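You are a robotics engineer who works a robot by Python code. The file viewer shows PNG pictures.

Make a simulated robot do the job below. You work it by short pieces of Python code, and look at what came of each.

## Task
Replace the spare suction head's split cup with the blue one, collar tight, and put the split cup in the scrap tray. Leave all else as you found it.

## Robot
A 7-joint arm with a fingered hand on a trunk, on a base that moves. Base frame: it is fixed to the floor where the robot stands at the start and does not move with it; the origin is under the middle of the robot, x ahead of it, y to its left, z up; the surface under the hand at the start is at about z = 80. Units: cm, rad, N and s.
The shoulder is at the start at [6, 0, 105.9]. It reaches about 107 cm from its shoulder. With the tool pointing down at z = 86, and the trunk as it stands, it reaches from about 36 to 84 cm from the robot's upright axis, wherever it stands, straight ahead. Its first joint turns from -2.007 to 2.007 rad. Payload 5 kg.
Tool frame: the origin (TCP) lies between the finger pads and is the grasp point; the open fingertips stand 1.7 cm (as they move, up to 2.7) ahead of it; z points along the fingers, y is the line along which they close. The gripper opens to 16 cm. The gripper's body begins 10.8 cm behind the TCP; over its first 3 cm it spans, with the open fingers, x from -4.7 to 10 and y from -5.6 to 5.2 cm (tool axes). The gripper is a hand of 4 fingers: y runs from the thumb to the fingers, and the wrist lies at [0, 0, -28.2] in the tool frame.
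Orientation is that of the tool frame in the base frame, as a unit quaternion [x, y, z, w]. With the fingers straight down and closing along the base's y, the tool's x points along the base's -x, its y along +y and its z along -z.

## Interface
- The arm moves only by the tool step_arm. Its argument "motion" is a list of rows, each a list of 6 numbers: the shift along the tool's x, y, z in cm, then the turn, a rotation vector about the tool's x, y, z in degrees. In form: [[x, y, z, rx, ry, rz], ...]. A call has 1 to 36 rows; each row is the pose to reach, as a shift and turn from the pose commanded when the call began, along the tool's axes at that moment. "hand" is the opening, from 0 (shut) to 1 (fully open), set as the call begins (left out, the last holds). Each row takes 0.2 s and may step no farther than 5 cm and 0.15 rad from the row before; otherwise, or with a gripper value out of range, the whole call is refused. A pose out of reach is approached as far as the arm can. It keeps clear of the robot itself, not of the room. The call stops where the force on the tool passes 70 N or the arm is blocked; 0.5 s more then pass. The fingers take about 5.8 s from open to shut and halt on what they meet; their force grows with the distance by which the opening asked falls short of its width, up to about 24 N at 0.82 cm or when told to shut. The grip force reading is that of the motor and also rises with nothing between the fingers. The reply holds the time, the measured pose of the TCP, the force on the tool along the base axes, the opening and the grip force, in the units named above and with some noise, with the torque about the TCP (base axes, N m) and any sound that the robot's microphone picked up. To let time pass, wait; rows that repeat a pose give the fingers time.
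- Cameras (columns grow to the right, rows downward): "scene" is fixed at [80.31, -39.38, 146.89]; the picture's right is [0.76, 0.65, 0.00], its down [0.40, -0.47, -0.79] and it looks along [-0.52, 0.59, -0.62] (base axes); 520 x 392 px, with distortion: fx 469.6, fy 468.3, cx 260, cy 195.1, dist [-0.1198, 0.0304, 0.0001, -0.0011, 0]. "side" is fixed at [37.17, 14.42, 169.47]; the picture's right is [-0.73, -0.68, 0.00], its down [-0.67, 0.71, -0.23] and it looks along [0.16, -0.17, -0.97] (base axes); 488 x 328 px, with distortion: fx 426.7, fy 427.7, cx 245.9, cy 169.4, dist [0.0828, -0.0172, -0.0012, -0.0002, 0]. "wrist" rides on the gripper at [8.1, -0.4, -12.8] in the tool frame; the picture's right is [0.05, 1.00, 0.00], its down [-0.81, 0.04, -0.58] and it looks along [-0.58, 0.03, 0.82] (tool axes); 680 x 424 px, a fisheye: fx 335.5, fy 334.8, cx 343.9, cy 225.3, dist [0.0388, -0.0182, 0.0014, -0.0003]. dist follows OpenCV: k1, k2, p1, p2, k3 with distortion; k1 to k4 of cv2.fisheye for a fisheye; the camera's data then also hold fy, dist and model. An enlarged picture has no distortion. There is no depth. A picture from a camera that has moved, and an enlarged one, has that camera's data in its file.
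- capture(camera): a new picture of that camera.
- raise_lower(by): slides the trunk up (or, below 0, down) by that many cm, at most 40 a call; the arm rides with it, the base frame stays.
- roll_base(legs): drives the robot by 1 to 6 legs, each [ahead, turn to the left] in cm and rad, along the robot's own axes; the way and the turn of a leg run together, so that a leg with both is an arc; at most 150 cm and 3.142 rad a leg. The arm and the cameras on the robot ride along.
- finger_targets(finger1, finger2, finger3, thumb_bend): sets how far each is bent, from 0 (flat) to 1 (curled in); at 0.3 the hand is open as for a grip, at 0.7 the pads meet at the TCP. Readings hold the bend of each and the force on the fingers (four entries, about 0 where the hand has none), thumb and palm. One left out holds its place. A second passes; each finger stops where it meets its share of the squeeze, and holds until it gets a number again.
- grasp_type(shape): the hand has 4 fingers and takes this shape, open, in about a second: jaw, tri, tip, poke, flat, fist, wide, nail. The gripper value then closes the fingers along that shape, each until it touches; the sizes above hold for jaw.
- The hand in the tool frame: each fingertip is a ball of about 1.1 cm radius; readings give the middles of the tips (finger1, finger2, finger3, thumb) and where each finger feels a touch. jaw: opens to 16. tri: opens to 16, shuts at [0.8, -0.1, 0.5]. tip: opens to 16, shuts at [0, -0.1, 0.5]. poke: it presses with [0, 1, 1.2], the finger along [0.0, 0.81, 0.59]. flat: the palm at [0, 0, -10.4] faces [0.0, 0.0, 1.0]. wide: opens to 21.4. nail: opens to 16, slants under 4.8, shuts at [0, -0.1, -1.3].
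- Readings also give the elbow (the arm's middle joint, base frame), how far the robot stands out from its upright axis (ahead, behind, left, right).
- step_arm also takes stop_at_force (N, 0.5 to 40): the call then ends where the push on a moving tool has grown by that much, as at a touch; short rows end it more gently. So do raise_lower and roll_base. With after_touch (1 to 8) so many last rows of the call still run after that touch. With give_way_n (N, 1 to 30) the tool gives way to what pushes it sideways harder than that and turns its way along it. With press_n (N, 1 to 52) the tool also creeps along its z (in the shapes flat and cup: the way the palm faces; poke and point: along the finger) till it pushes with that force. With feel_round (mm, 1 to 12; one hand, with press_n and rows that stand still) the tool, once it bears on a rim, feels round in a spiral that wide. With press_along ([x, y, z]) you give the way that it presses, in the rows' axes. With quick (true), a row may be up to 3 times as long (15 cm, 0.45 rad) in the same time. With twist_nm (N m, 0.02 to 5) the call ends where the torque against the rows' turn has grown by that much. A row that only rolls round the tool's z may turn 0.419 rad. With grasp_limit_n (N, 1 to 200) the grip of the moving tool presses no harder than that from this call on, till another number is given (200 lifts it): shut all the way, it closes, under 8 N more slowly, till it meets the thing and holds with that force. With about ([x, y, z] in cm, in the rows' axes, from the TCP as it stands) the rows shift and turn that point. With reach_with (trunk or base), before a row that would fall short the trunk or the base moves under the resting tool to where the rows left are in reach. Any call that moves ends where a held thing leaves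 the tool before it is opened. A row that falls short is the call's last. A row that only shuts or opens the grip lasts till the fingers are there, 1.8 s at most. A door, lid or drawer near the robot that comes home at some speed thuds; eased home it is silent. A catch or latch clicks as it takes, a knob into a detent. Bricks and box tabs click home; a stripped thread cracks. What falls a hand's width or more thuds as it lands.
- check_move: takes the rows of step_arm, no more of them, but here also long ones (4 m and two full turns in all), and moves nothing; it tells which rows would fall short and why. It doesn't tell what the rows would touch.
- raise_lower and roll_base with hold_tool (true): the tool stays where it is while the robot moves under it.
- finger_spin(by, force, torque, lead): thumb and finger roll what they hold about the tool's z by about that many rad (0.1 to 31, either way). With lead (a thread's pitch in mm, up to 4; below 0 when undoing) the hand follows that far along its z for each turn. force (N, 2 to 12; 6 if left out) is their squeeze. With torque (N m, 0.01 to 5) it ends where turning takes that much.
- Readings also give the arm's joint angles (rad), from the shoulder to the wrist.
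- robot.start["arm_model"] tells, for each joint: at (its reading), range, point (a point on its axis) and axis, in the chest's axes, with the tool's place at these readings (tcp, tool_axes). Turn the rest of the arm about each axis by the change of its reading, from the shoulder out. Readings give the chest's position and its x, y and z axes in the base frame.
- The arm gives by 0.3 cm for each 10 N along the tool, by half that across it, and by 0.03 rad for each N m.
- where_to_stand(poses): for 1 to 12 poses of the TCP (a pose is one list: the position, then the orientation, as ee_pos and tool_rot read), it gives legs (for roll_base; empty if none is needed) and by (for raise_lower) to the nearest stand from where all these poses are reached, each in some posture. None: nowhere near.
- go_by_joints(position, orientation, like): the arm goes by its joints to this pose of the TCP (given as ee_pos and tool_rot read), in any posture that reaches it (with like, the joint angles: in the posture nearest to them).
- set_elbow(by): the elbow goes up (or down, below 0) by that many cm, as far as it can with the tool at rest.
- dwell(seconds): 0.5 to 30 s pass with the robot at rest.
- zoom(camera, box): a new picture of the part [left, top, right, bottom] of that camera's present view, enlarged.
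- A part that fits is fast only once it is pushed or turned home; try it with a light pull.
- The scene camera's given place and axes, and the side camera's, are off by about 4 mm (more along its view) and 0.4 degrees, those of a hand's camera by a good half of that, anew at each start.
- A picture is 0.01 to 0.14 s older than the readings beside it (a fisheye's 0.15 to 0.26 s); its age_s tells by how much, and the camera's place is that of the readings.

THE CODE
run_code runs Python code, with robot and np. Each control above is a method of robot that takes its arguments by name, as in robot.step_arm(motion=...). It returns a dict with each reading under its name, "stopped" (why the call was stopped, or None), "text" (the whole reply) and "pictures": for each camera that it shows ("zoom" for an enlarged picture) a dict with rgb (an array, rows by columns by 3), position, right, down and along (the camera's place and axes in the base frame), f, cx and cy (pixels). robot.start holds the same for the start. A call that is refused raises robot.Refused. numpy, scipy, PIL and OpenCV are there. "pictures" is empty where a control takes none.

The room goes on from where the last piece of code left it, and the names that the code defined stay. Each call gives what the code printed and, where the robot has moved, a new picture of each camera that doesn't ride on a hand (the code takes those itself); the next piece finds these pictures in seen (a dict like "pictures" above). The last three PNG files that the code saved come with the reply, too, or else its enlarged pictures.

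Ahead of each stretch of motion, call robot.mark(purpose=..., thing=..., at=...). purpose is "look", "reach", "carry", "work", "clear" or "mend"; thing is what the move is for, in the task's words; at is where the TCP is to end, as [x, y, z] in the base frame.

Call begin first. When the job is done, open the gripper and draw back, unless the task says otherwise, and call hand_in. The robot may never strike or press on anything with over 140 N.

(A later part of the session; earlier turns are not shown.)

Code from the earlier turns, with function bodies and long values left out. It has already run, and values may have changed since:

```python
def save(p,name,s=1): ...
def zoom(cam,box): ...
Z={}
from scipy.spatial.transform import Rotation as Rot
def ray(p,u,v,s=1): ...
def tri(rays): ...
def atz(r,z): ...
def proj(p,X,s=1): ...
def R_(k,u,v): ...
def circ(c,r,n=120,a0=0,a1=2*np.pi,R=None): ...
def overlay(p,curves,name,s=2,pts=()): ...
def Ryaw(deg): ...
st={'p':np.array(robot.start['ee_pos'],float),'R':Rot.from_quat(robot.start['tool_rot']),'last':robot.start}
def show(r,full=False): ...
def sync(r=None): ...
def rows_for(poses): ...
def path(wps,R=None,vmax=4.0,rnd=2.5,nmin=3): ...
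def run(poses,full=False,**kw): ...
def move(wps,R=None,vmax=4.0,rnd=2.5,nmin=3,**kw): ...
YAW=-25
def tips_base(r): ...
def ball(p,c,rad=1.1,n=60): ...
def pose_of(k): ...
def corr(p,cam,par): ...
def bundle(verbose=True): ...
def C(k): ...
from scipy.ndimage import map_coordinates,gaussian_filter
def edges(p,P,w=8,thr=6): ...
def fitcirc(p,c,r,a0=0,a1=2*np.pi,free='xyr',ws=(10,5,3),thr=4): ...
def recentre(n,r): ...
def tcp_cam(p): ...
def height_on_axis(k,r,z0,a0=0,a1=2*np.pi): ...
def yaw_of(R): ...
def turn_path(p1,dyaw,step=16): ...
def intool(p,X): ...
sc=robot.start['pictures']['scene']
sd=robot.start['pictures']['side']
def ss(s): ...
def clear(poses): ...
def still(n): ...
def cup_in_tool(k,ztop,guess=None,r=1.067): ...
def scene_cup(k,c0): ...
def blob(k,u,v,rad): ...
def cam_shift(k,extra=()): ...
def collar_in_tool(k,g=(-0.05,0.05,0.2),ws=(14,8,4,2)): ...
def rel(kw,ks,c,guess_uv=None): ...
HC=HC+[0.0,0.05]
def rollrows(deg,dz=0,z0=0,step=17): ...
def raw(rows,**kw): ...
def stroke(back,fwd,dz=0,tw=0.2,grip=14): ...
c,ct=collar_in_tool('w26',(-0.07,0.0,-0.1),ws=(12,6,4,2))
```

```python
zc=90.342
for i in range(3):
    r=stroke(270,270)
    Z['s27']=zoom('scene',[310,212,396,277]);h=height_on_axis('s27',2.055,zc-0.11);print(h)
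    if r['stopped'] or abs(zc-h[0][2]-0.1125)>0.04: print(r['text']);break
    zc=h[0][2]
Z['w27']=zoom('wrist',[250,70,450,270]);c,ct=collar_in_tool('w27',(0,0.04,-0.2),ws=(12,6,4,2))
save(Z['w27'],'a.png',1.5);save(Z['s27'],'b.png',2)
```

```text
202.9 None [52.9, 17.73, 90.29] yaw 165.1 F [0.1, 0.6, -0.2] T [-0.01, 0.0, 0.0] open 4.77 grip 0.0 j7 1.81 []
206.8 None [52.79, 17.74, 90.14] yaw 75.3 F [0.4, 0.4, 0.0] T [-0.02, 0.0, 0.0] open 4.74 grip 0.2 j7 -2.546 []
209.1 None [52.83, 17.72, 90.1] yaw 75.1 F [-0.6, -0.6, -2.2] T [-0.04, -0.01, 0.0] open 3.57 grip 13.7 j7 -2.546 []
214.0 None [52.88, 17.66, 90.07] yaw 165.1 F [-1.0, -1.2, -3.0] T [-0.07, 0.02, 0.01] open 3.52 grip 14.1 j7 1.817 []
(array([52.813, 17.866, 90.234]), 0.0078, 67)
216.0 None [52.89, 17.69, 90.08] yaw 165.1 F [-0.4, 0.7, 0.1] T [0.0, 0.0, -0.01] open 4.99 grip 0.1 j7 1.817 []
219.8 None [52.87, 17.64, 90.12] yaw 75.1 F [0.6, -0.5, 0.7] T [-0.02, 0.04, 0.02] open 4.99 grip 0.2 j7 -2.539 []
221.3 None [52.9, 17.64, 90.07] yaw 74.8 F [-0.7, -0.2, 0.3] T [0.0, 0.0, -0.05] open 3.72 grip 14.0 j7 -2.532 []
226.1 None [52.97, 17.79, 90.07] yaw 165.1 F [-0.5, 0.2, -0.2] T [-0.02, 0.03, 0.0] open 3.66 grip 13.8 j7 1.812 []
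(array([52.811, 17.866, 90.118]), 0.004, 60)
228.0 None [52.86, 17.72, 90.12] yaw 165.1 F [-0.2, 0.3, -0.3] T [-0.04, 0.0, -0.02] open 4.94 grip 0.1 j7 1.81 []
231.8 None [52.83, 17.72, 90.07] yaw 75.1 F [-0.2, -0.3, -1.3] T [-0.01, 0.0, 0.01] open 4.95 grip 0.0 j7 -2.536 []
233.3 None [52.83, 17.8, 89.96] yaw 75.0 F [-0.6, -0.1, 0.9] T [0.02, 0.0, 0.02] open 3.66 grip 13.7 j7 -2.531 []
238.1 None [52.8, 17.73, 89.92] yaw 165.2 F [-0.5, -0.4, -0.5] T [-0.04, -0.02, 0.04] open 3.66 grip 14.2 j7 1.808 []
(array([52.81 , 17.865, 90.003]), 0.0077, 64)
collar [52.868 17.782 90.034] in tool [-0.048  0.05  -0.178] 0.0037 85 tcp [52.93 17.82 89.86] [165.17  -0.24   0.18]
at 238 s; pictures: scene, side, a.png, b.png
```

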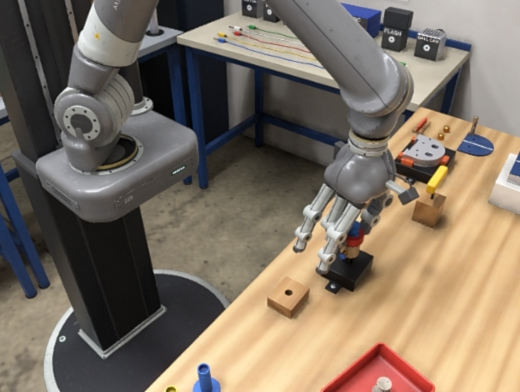

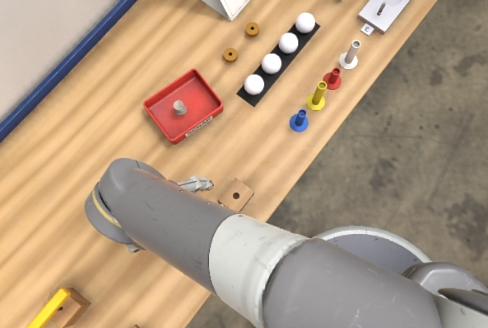

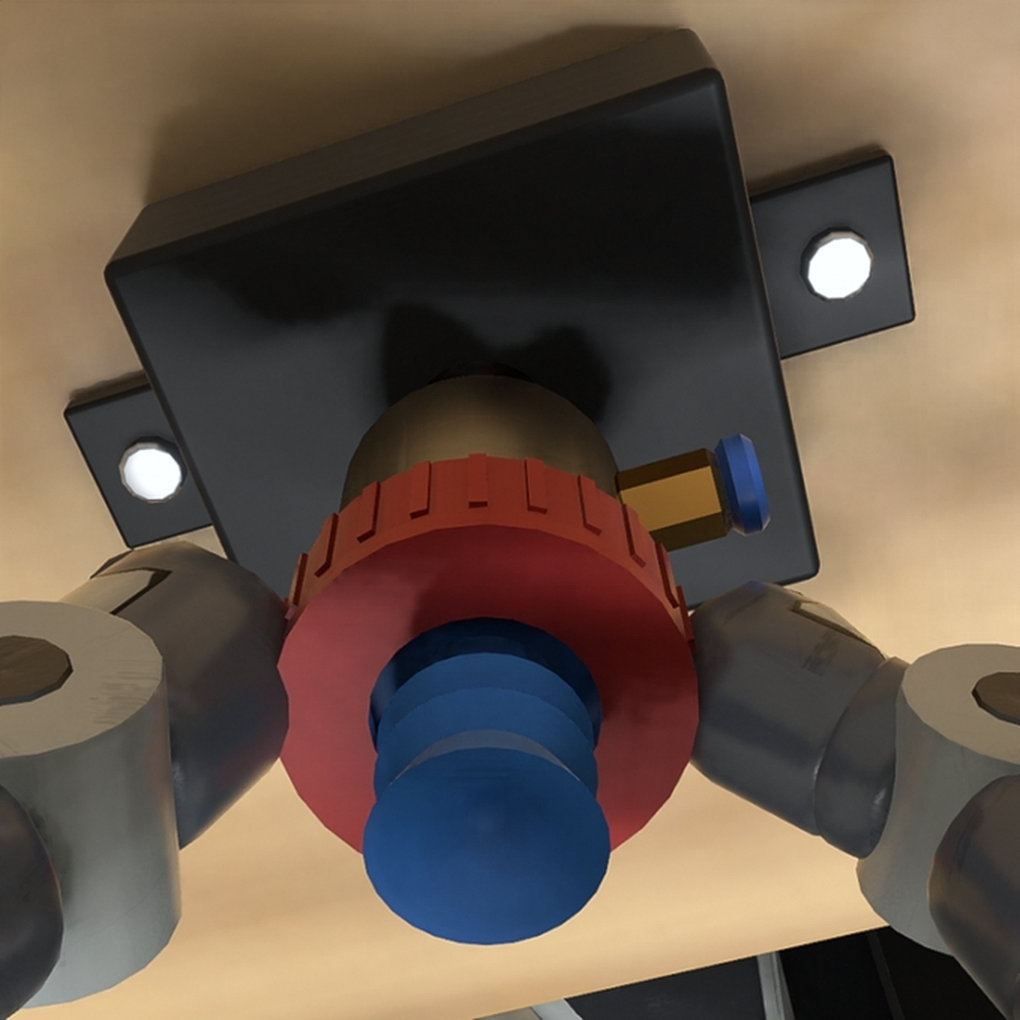

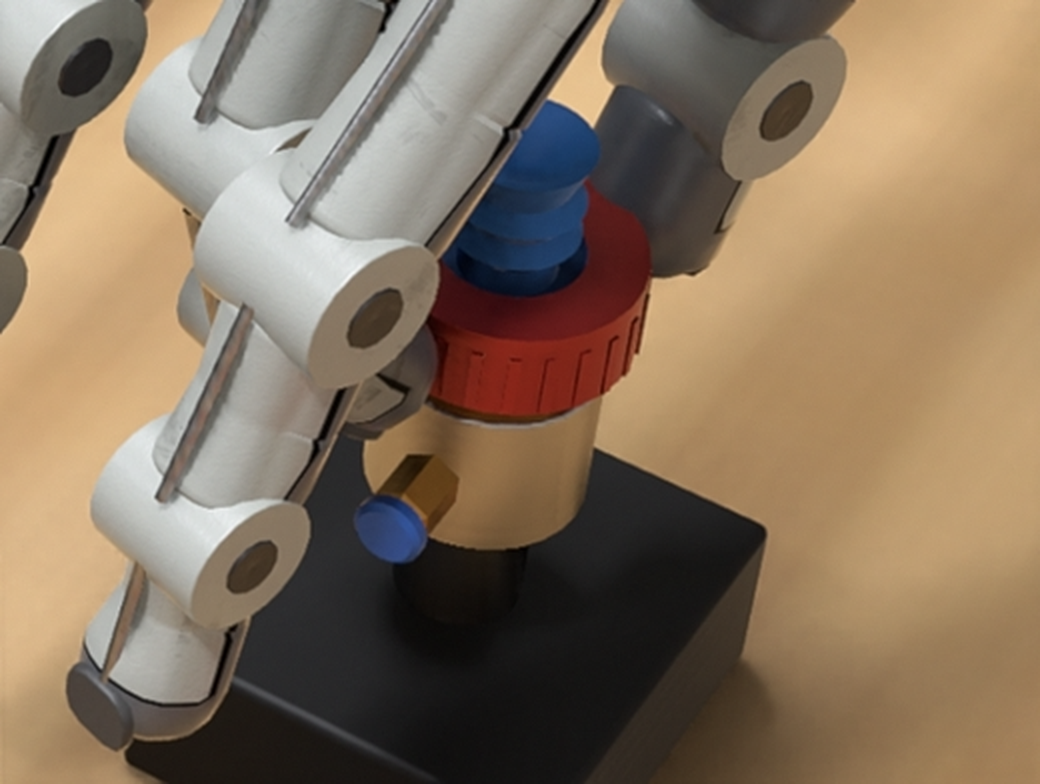

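```python
r=raw([[0,0,0,0,0,0]],hand=0.31)
r=raw(rollrows(-270,step=20),hand=0.31)
assert not r['stopped']
r=raw([[0,0,0,0,0,0]]*2,hand=0,grasp_limit_n=20)
ang=np.cumsum([8,13,16,17,17,17,16,13,10,7]+[4.5]*26)
r=raw([[0,0,float(0.15*a/360),0,0,float(a)] for a in ang],twist_nm=0.25);print(r['text'])
Z['s28']=zoom('scene',[310,212,396,277]);print(height_on_axis('s28',2.055,89.92))
Z['w28']=zoom('wrist',[250,70,450,270]);c,ct=collar_in_tool('w28',(0,0.04,-0.2),ws=(12,6,4,2))
save(Z['w28'],'a.png',1.5);save(Z['s28'],'b.png',2)
```

```text
239.6 None [52.93, 17.81, 90.13] yaw 165.2 F [0.8, -0.2, 0.2] T [-0.02, -0.02, -0.01] open 4.86 grip 0.2 j7 1.806 []
243.4 None [52.92, 17.86, 90.12] yaw 75.3 F [-0.4, 0.7, 0.0] T [0.02, 0.0, 0.0] open 4.82 grip 0.0 j7 -2.541 []
244.9 None [52.91, 17.84, 89.92] yaw 74.9 F [0.0, 0.3, 0.0] T [-0.02, 0.04, -0.05] open 3.59 grip 19.7 j7 -2.536 []
252.4 stopped in row 33: the torque grew by the amount asked; the commanded pose is now the measured one [52.99, 17.73, 89.9] yaw -156.9 F [-0.1, -1.2, 0.3] T [-0.03, -0.02, 0.08] open 3.57 grip 20.5 j7 1.211 []
time: 252.4
ee_pos: [52.99, 17.73, 89.9]
tool_rot: [0.98, 0.2, 0.0, 0.004]
ft_force: [-0.1, -1.2, 0.3]
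ft_torque: [-0.03, -0.02, 0.08]
opening: 3.57
grip_force: 20.5
shape: tip
bend: [0.23, 0.62, 0.27, 0.61]
finger forces: [0.0, 18.6, 0.0, 0.0, 17.8, 0.1]
fingertips: [[2.97, 9.86, 0.37], [0.01, 2.82, 0.66], [-3.04, 9.44, 0.39], [0.02, -2.9, 0.44]]
touch: [-, [0.07, 2.06, 0.61], -, [-0.13, -1.94, 0.41]]
joint angles: [-0.489, 0.375, -0.147, 1.908, -0.208, 1.011, 1.211]
elbow: [21.92, 7.85, 140.45]
joints allow a turn about the tool's z of: [3.665, -4.712]
trunk travel left (down, up): [-66.8, 32.2]
robot x, y, heading: [0.12, -0.02, -0.002]
stands out: [62.9, 30.2, 34.5, 34.5]
chest position: [0.03, -0.0, 105.93]
chest axes: [[1.0, 0.0001, -0.0001], [-0.0001, 1.0, -0.0001], [0.0001, 0.0001, 1.0]]
stopped in row 33: the torque grew by the amount asked; the commanded pose is now the measured one
(array([52.815, 17.868, 89.902]), 0.0106, 49)
collar [52.619 17.768 89.853] in tool [-0.051  0.105 -0.154] 0.0032 81 tcp [52.62 17.88 89.7 ] [-1.5694e+02 -4.0000e-02  3.1000e-01]
at 252 s; pictures: scene, side, a.png, b.png
```

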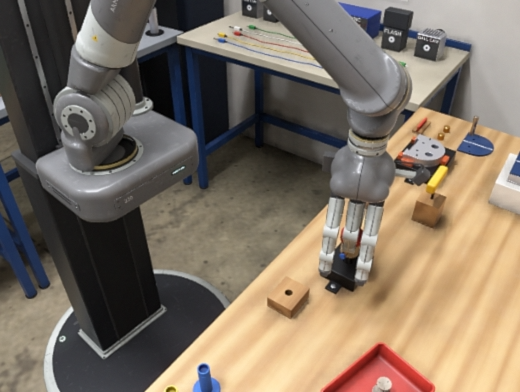

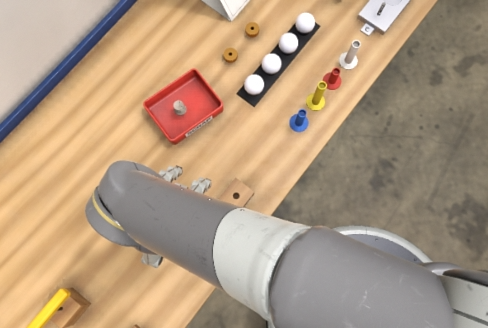

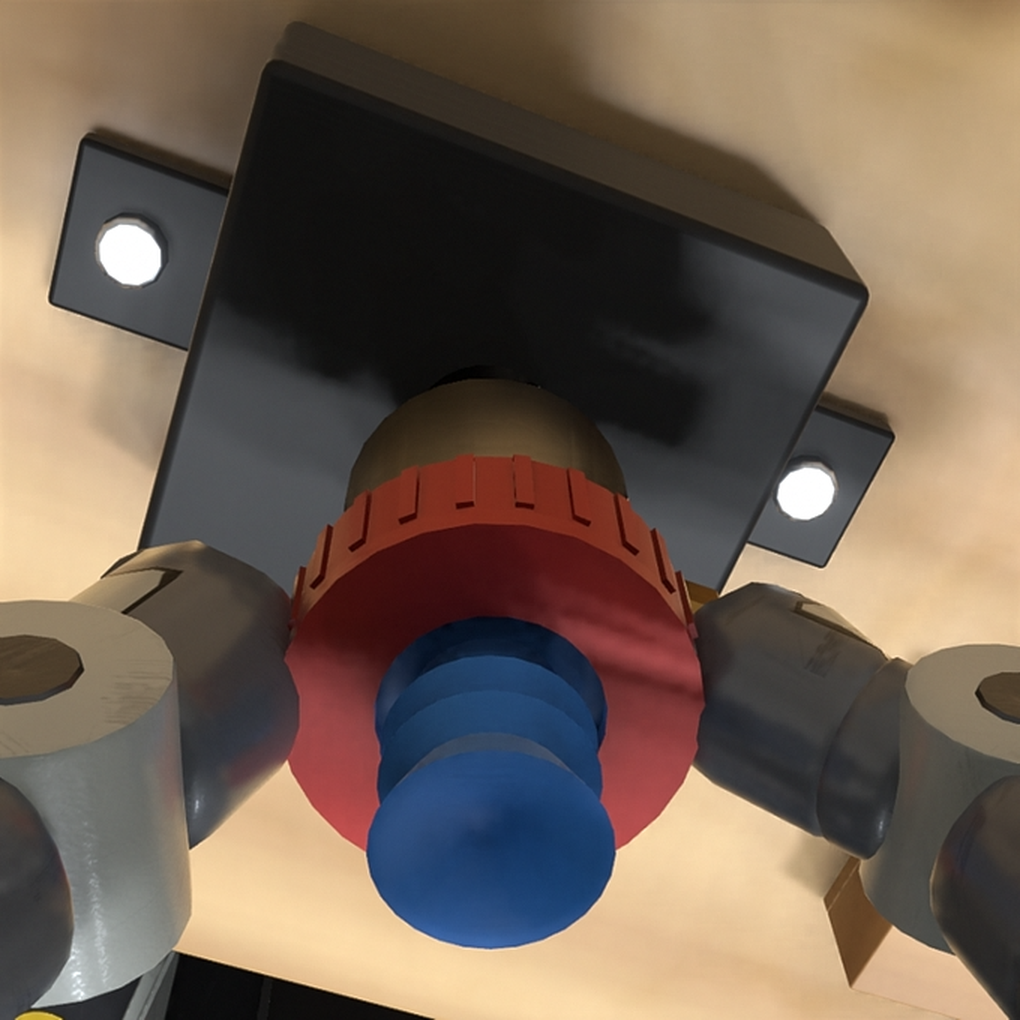

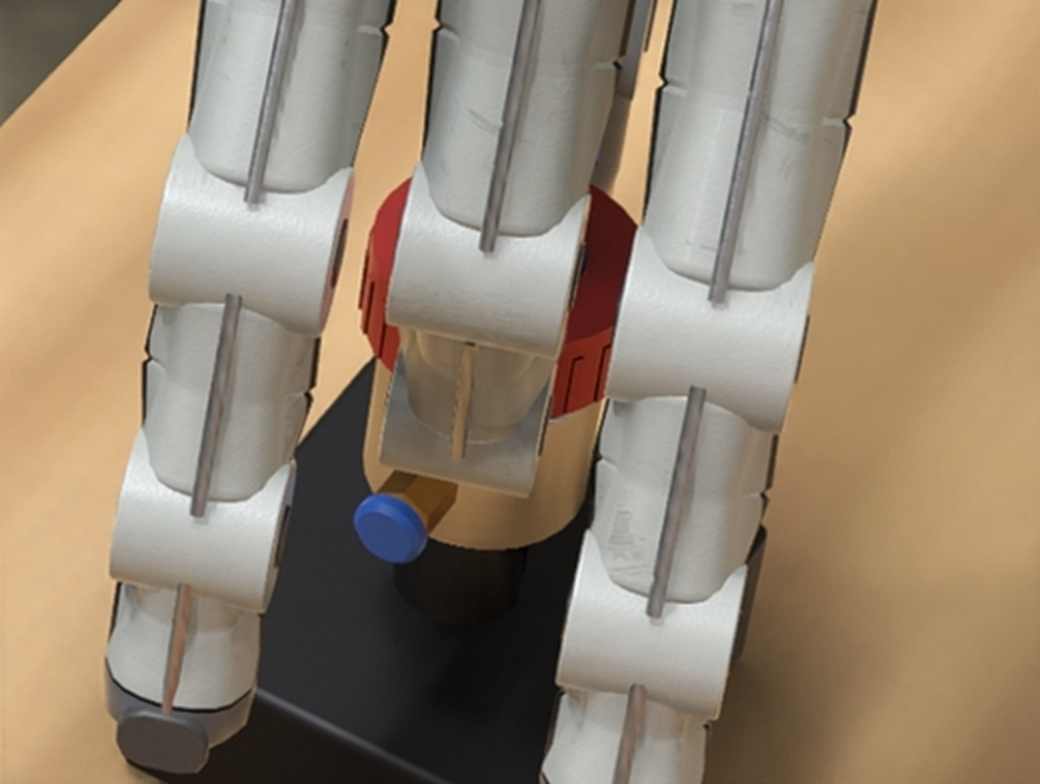

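```python
sync()
r=raw([[0,0,0,0,0,float(a)] for a in np.arange(1.5,31,1.5)],twist_nm=0.36);print(r['text'])
Z['w29']=zoom('wrist',[250,70,450,270]);c,ct=collar_in_tool('w29',(0,0.04,-0.2),ws=(12,6,4,2))
Z['s29']=zoom('scene',[310,212,396,277])
def rib_phase(k,c):
    p=C(k);ac=np.arctan2(*(p['position'][:2]-c[:2])[::-1]);a=np.linspace(ac-0.785,ac+0.785,360,endpoint=False)
    im=p['rgb'][...,0].astype(float);v=0
    for dz in np.linspace(-0.22,-0.3,3):
        P=np.stack([c[0]+2.08*np.cos(a),c[1]+2.08*np.sin(a),c[2]+dz+0*a],1);uv=proj(p,P);v=v+map_coordinates(im,[uv[:,1],uv[:,0]],order=1)
    v=v-np.polyval(np.polyfit(a-ac,v,3),a-ac);f=(v*np.exp(-24j*a)).mean();return round(float(np.degrees(-np.angle(f))/24%15),2),round(abs(f),1)
for k in ['w27','w28','w29']:
    cc,_=collar_in_tool(k,(0,0.04,-0.2),ws=(12,6,4,2));print(k,rib_phase(k,cc))
save(Z['w29'],'a.png',1.5);save(Z['s29'],'b.png',2)
```

```text
258.4 stopped in row 16: the torque grew by the amount asked; the commanded pose is now the measured one [53.04, 17.75, 89.87] yaw -177.1 F [1.7, 0.2, 1.1] T [-0.02, 0.01, 0.35] open 3.58 grip 20.3 j7 1.541 []
time: 258.4
ee_pos: [53.04, 17.75, 89.87]
tool_rot: [1.0, 0.025, 0.0, 0.006]
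ft_force: [1.7, 0.2, 1.1]
ft_torque: [-0.02, 0.01, 0.35]
opening: 3.58
grip_force: 20.3
shape: tip
bend: [0.23, 0.62, 0.27, 0.61]
finger forces: [0.0, 19.1, 0.1, 0.0, 18.4, 0.0]
fingertips: [[2.97, 9.86, 0.37], [0.01, 2.82, 0.66], [-3.04, 9.44, 0.39], [0.02, -2.9, 0.44]]
touch: [-, [-0.04, 1.97, 0.58], -, [-0.03, -1.96, 0.32]]
joint angles: [-0.552, 0.382, -0.218, 1.904, -0.182, 1.014, 1.541]
elbow: [22.1, 8.49, 140.15]
joints allow a turn about the tool's z of: [3.316, -5.061]
trunk travel left (down, up): [-66.8, 32.2]
robot x, y, heading: [0.12, -0.02, -0.002]
stands out: [63.6, 30.2, 34.5, 34.5]
chest position: [0.02, -0.0, 105.93]
chest axes: [[1.0, 0.0, 0.0], [0.0, 1.0, -0.0001], [0.0, 0.0001, 1.0]]
stopped in row 16: the torque grew by the amount asked; the commanded pose is now the measured one
collar [52.792 17.695 89.894] in tool [-0.087  0.118 -0.169] 0.0026 80 tcp [52.87 17.82 89.72] [-1.7699e+02  1.5000e-01  6.3000e-01]
collar [52.868 17.782 90.034] in tool [-0.048  0.05  -0.178] 0.0037 85 tcp [52.93 17.82 89.86] [165.17  -0.24   0.18]
w27 (11.9, np.float64(12.5))
collar [52.619 17.768 89.853] in tool [-0.051  0.105 -0.154] 0.0032 81 tcp [52.62 17.88 89.7 ] [-1.5694e+02 -4.0000e-02  3.1000e-01]
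w28 (10.16, np.float64(12.5))
collar [52.792 17.695 89.894] in tool [-0.087  0.118 -0.169] 0.0026 80 tcp [52.87 17.82 89.72] [-1.7699e+02  1.5000e-01  6.3000e-01]
w29 (13.46, np.float64(12.2))
at 258 s; pictures: scene, side, a.png, b.png
```

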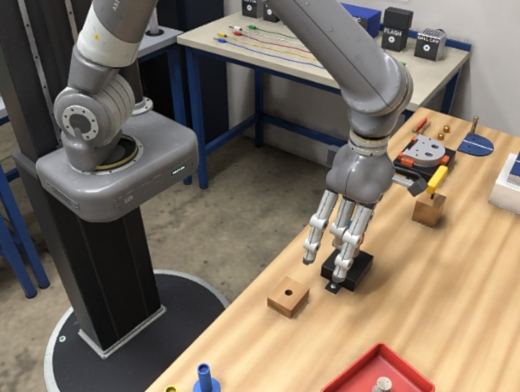

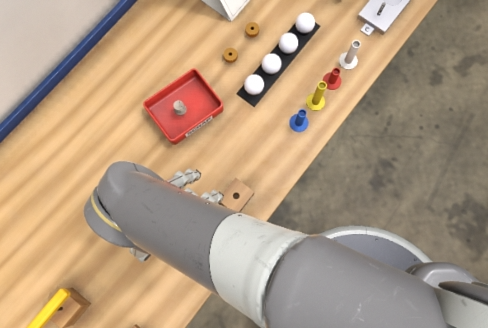

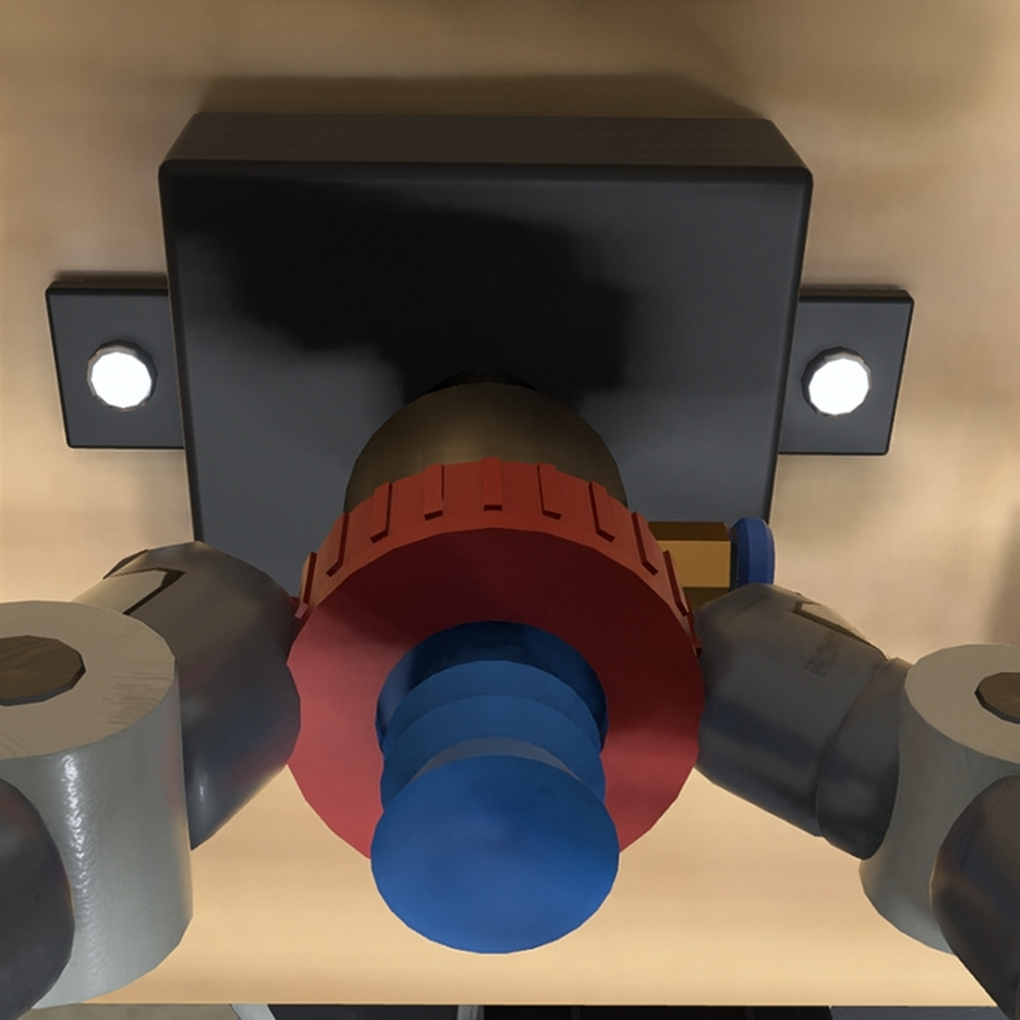

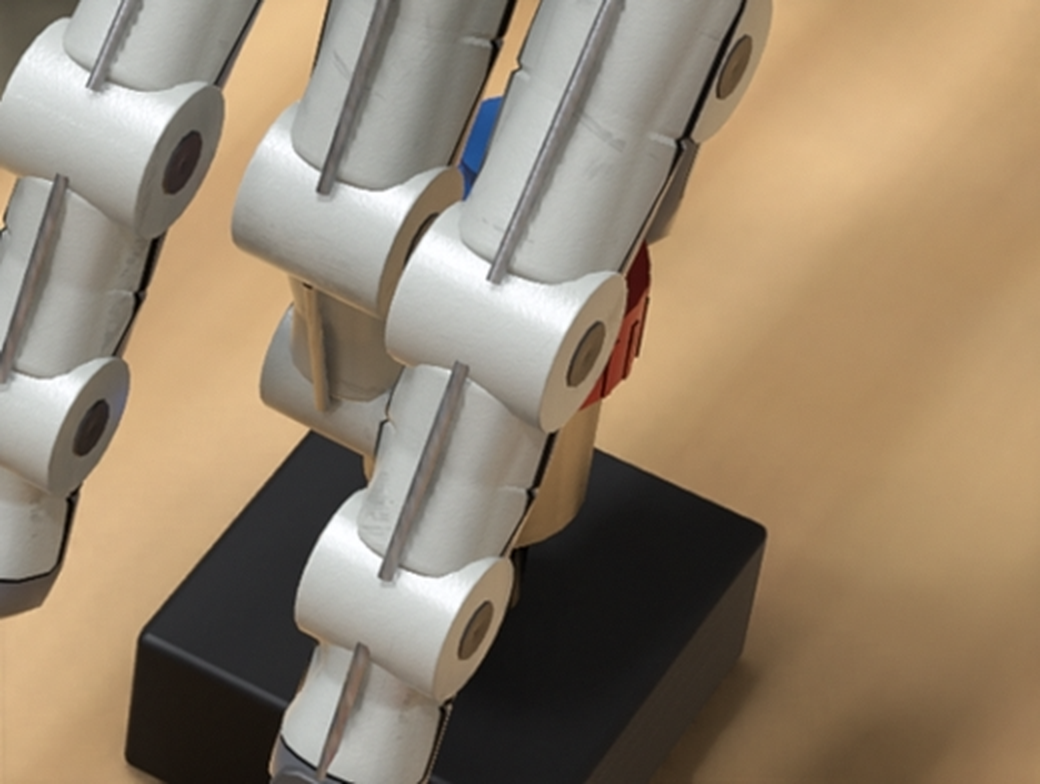

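```python
sync()
robot.mark(purpose='clear',thing='collar',at=[48.5,17.8,107])
r=run(still(1),hand=0.36,grasp_limit_n=200)
assert r['opening']>4.6
r=move([[*st['p'][:2],99.5],[48.5,17.8,107]],vmax=2.0,rnd=4,hand=1.0,full=True)
r=robot.dwell(seconds=0.5);show(r)
Z['s30']=zoom('scene',[310,212,396,277])
print('collar',height_on_axis('s30',2.055,89.91),'orig',height_on_axis('sh',2.055,89.91))
print('cup',height_on_axis('s30',1.067,92.02),'orig',height_on_axis('sh',1.067,92.02))
save(Z['s30'],'a.png',2);save(zoom('side',[120,62,250,150]),'b.png',2)
a=robot.capture(camera='side')['pictures']['side']['rgb'];b=robot.capture(camera='scene')['pictures']['scene']['rgb']
im=np.zeros((720,1040,3),np.uint8);im[:328,:488]=sd['rgb'];im[:328,520:1008]=a;im[328:,:520]=sc['rgb'];im[328:,520:]=b;save(im,'c.png')
```

```text
stopped None; time 260.4; ee_pos [53.04, 17.76, 89.86]; tool_rot [1.0, 0.019, 0.0, 0.007]; ft_force [0.8, 0.1, 0.4]; ft_torque [-0.02, 0.0, 0.02]; opening 5.69; grip_force 0.0; finger forces [0.1, 0.0, 0.0, 0.0, 0.1, 0.0]; fingertips [[2.98, 12.48, -1.49], [0.04, 3.88, 0.73], [-2.98, 12.13, -1.16], [0.06, -4.12, 0.37]]; 
time: 263.6
ee_pos: [48.42, 17.88, 106.84]
tool_rot: [1.0, 0.019, 0.001, 0.007]
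ft_force: [0.1, -0.5, -0.4]
ft_torque: [-0.04, 0.01, 0.0]
opening: 15.99
grip_force: 0.0
shape: tip
bend: [0.02, 0.3, 0.04, 0.26]
finger forces: [0.0, 0.0, 0.1, 0.0, 0.0, 0.0]
fingertips: [[2.98, 12.48, -1.49], [-0.08, 9.11, 0.69], [-2.98, 12.13, -1.16], [0.02, -9.33, 0.43]]
joint angles: [-0.609, 0.098, -0.218, 1.806, -0.415, 1.473, 1.492]
elbow: [13.06, 3.68, 144.25]
joints allow a turn about the tool's z of: [1.571, -4.538]
trunk travel left (down, up): [-66.8, 32.2]
robot x, y, heading: [0.12, -0.02, -0.002]
stands out: [59.1, 30.2, 34.5, 34.5]
chest position: [0.03, -0.0, 105.93]
chest axes: [[1.0, 0.0, -0.0001], [0.0, 1.0, -0.0001], [0.0001, 0.0001, 1.0]]
stopped None; time 264.1; ee_pos [48.44, 17.87, 106.86]; tool_rot [1.0, 0.019, 0.0, 0.007]; ft_force [1.3, 0.0, 0.3]; ft_torque [0.0, -0.01, -0.02]; opening 15.99; grip_force 0.0; finger forces [0.0, 0.1, 0.0, 0.0, 0.0, 0.0]; fingertips [[2.98, 12.48, -1.49], [-0.08, 9.11, 0.69], [-2.98, 12.13, -1.16], [0.02, -9.33, 0.43]]; 
collar (array([52.816, 17.868, 89.914]), 0.0084, 95) orig (array([52.818, 17.869, 89.915]), 0.0059, 93)
cup (array([52.787, 17.854, 92.039]), 0.0067, 120) orig (array([52.809, 17.865, 92.024]), 0.0017, 118)
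at 264 s; pictures: scene, side, a.png, b.png, c.png
```

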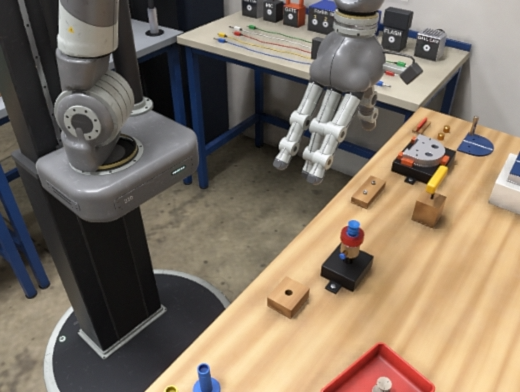

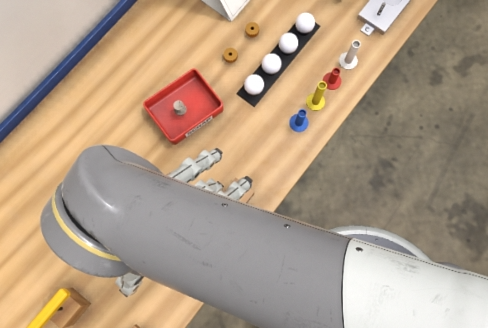

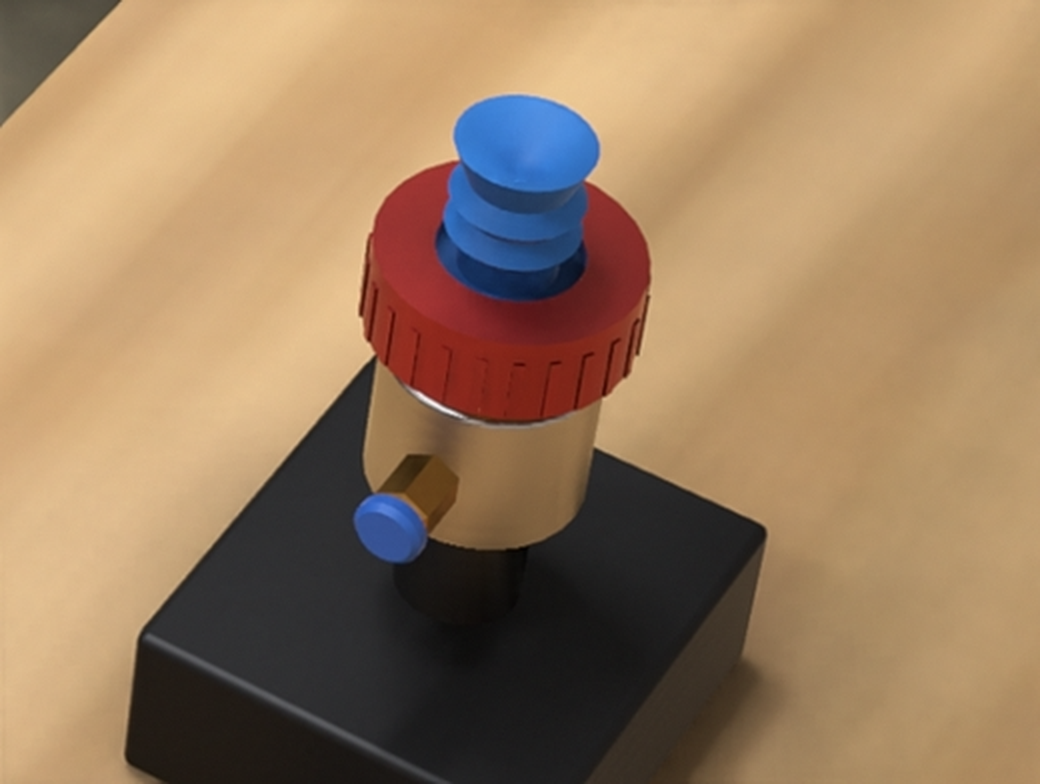

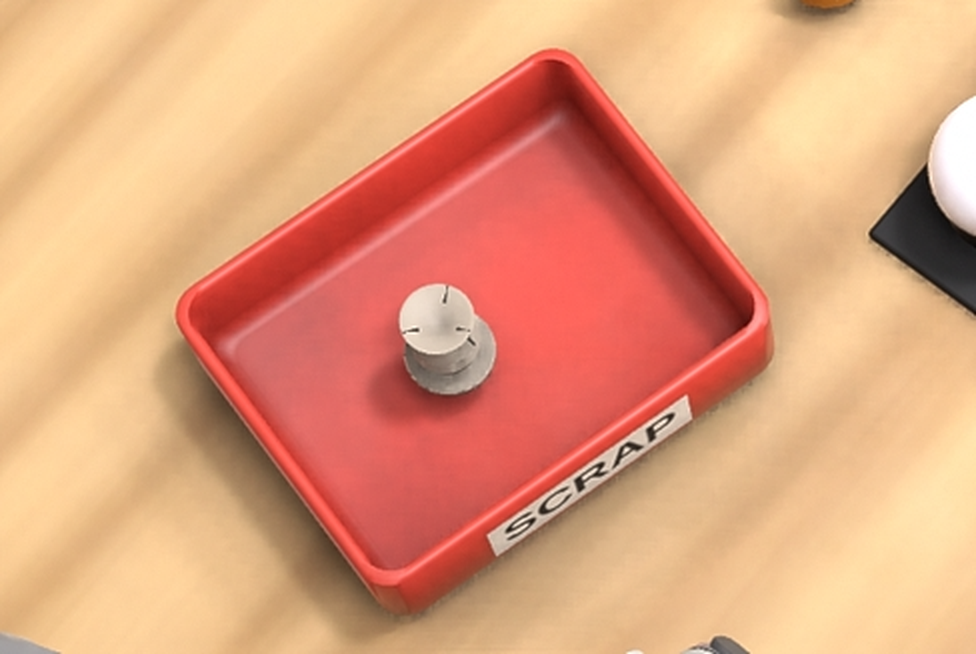

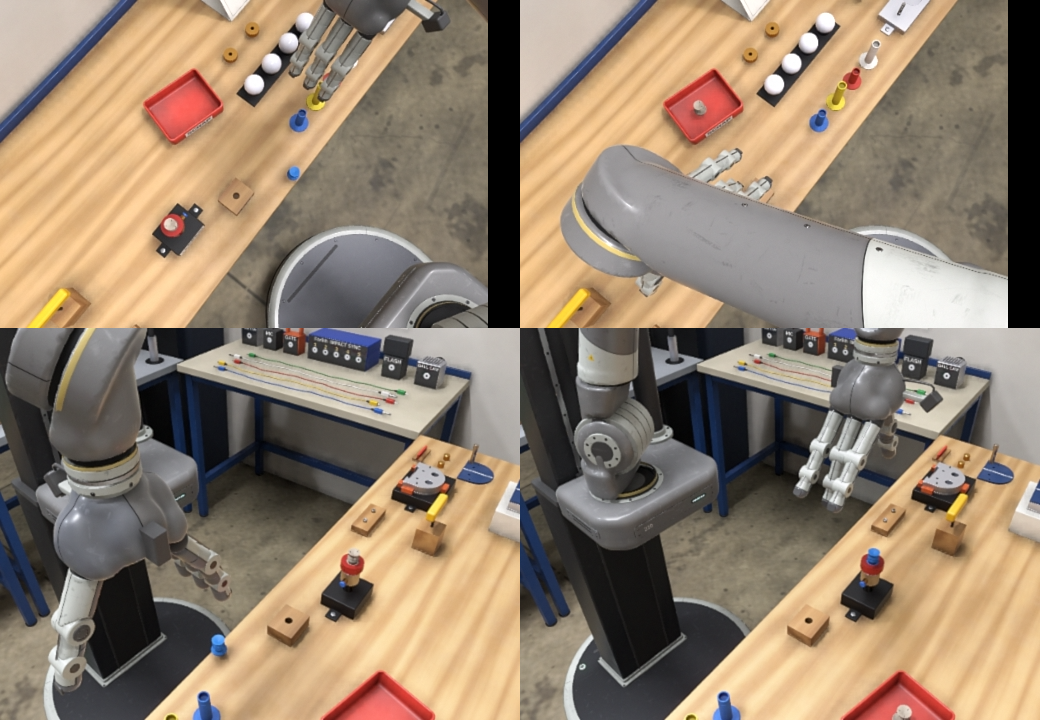

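Request:
hand_in()

```text
Handed in.
```

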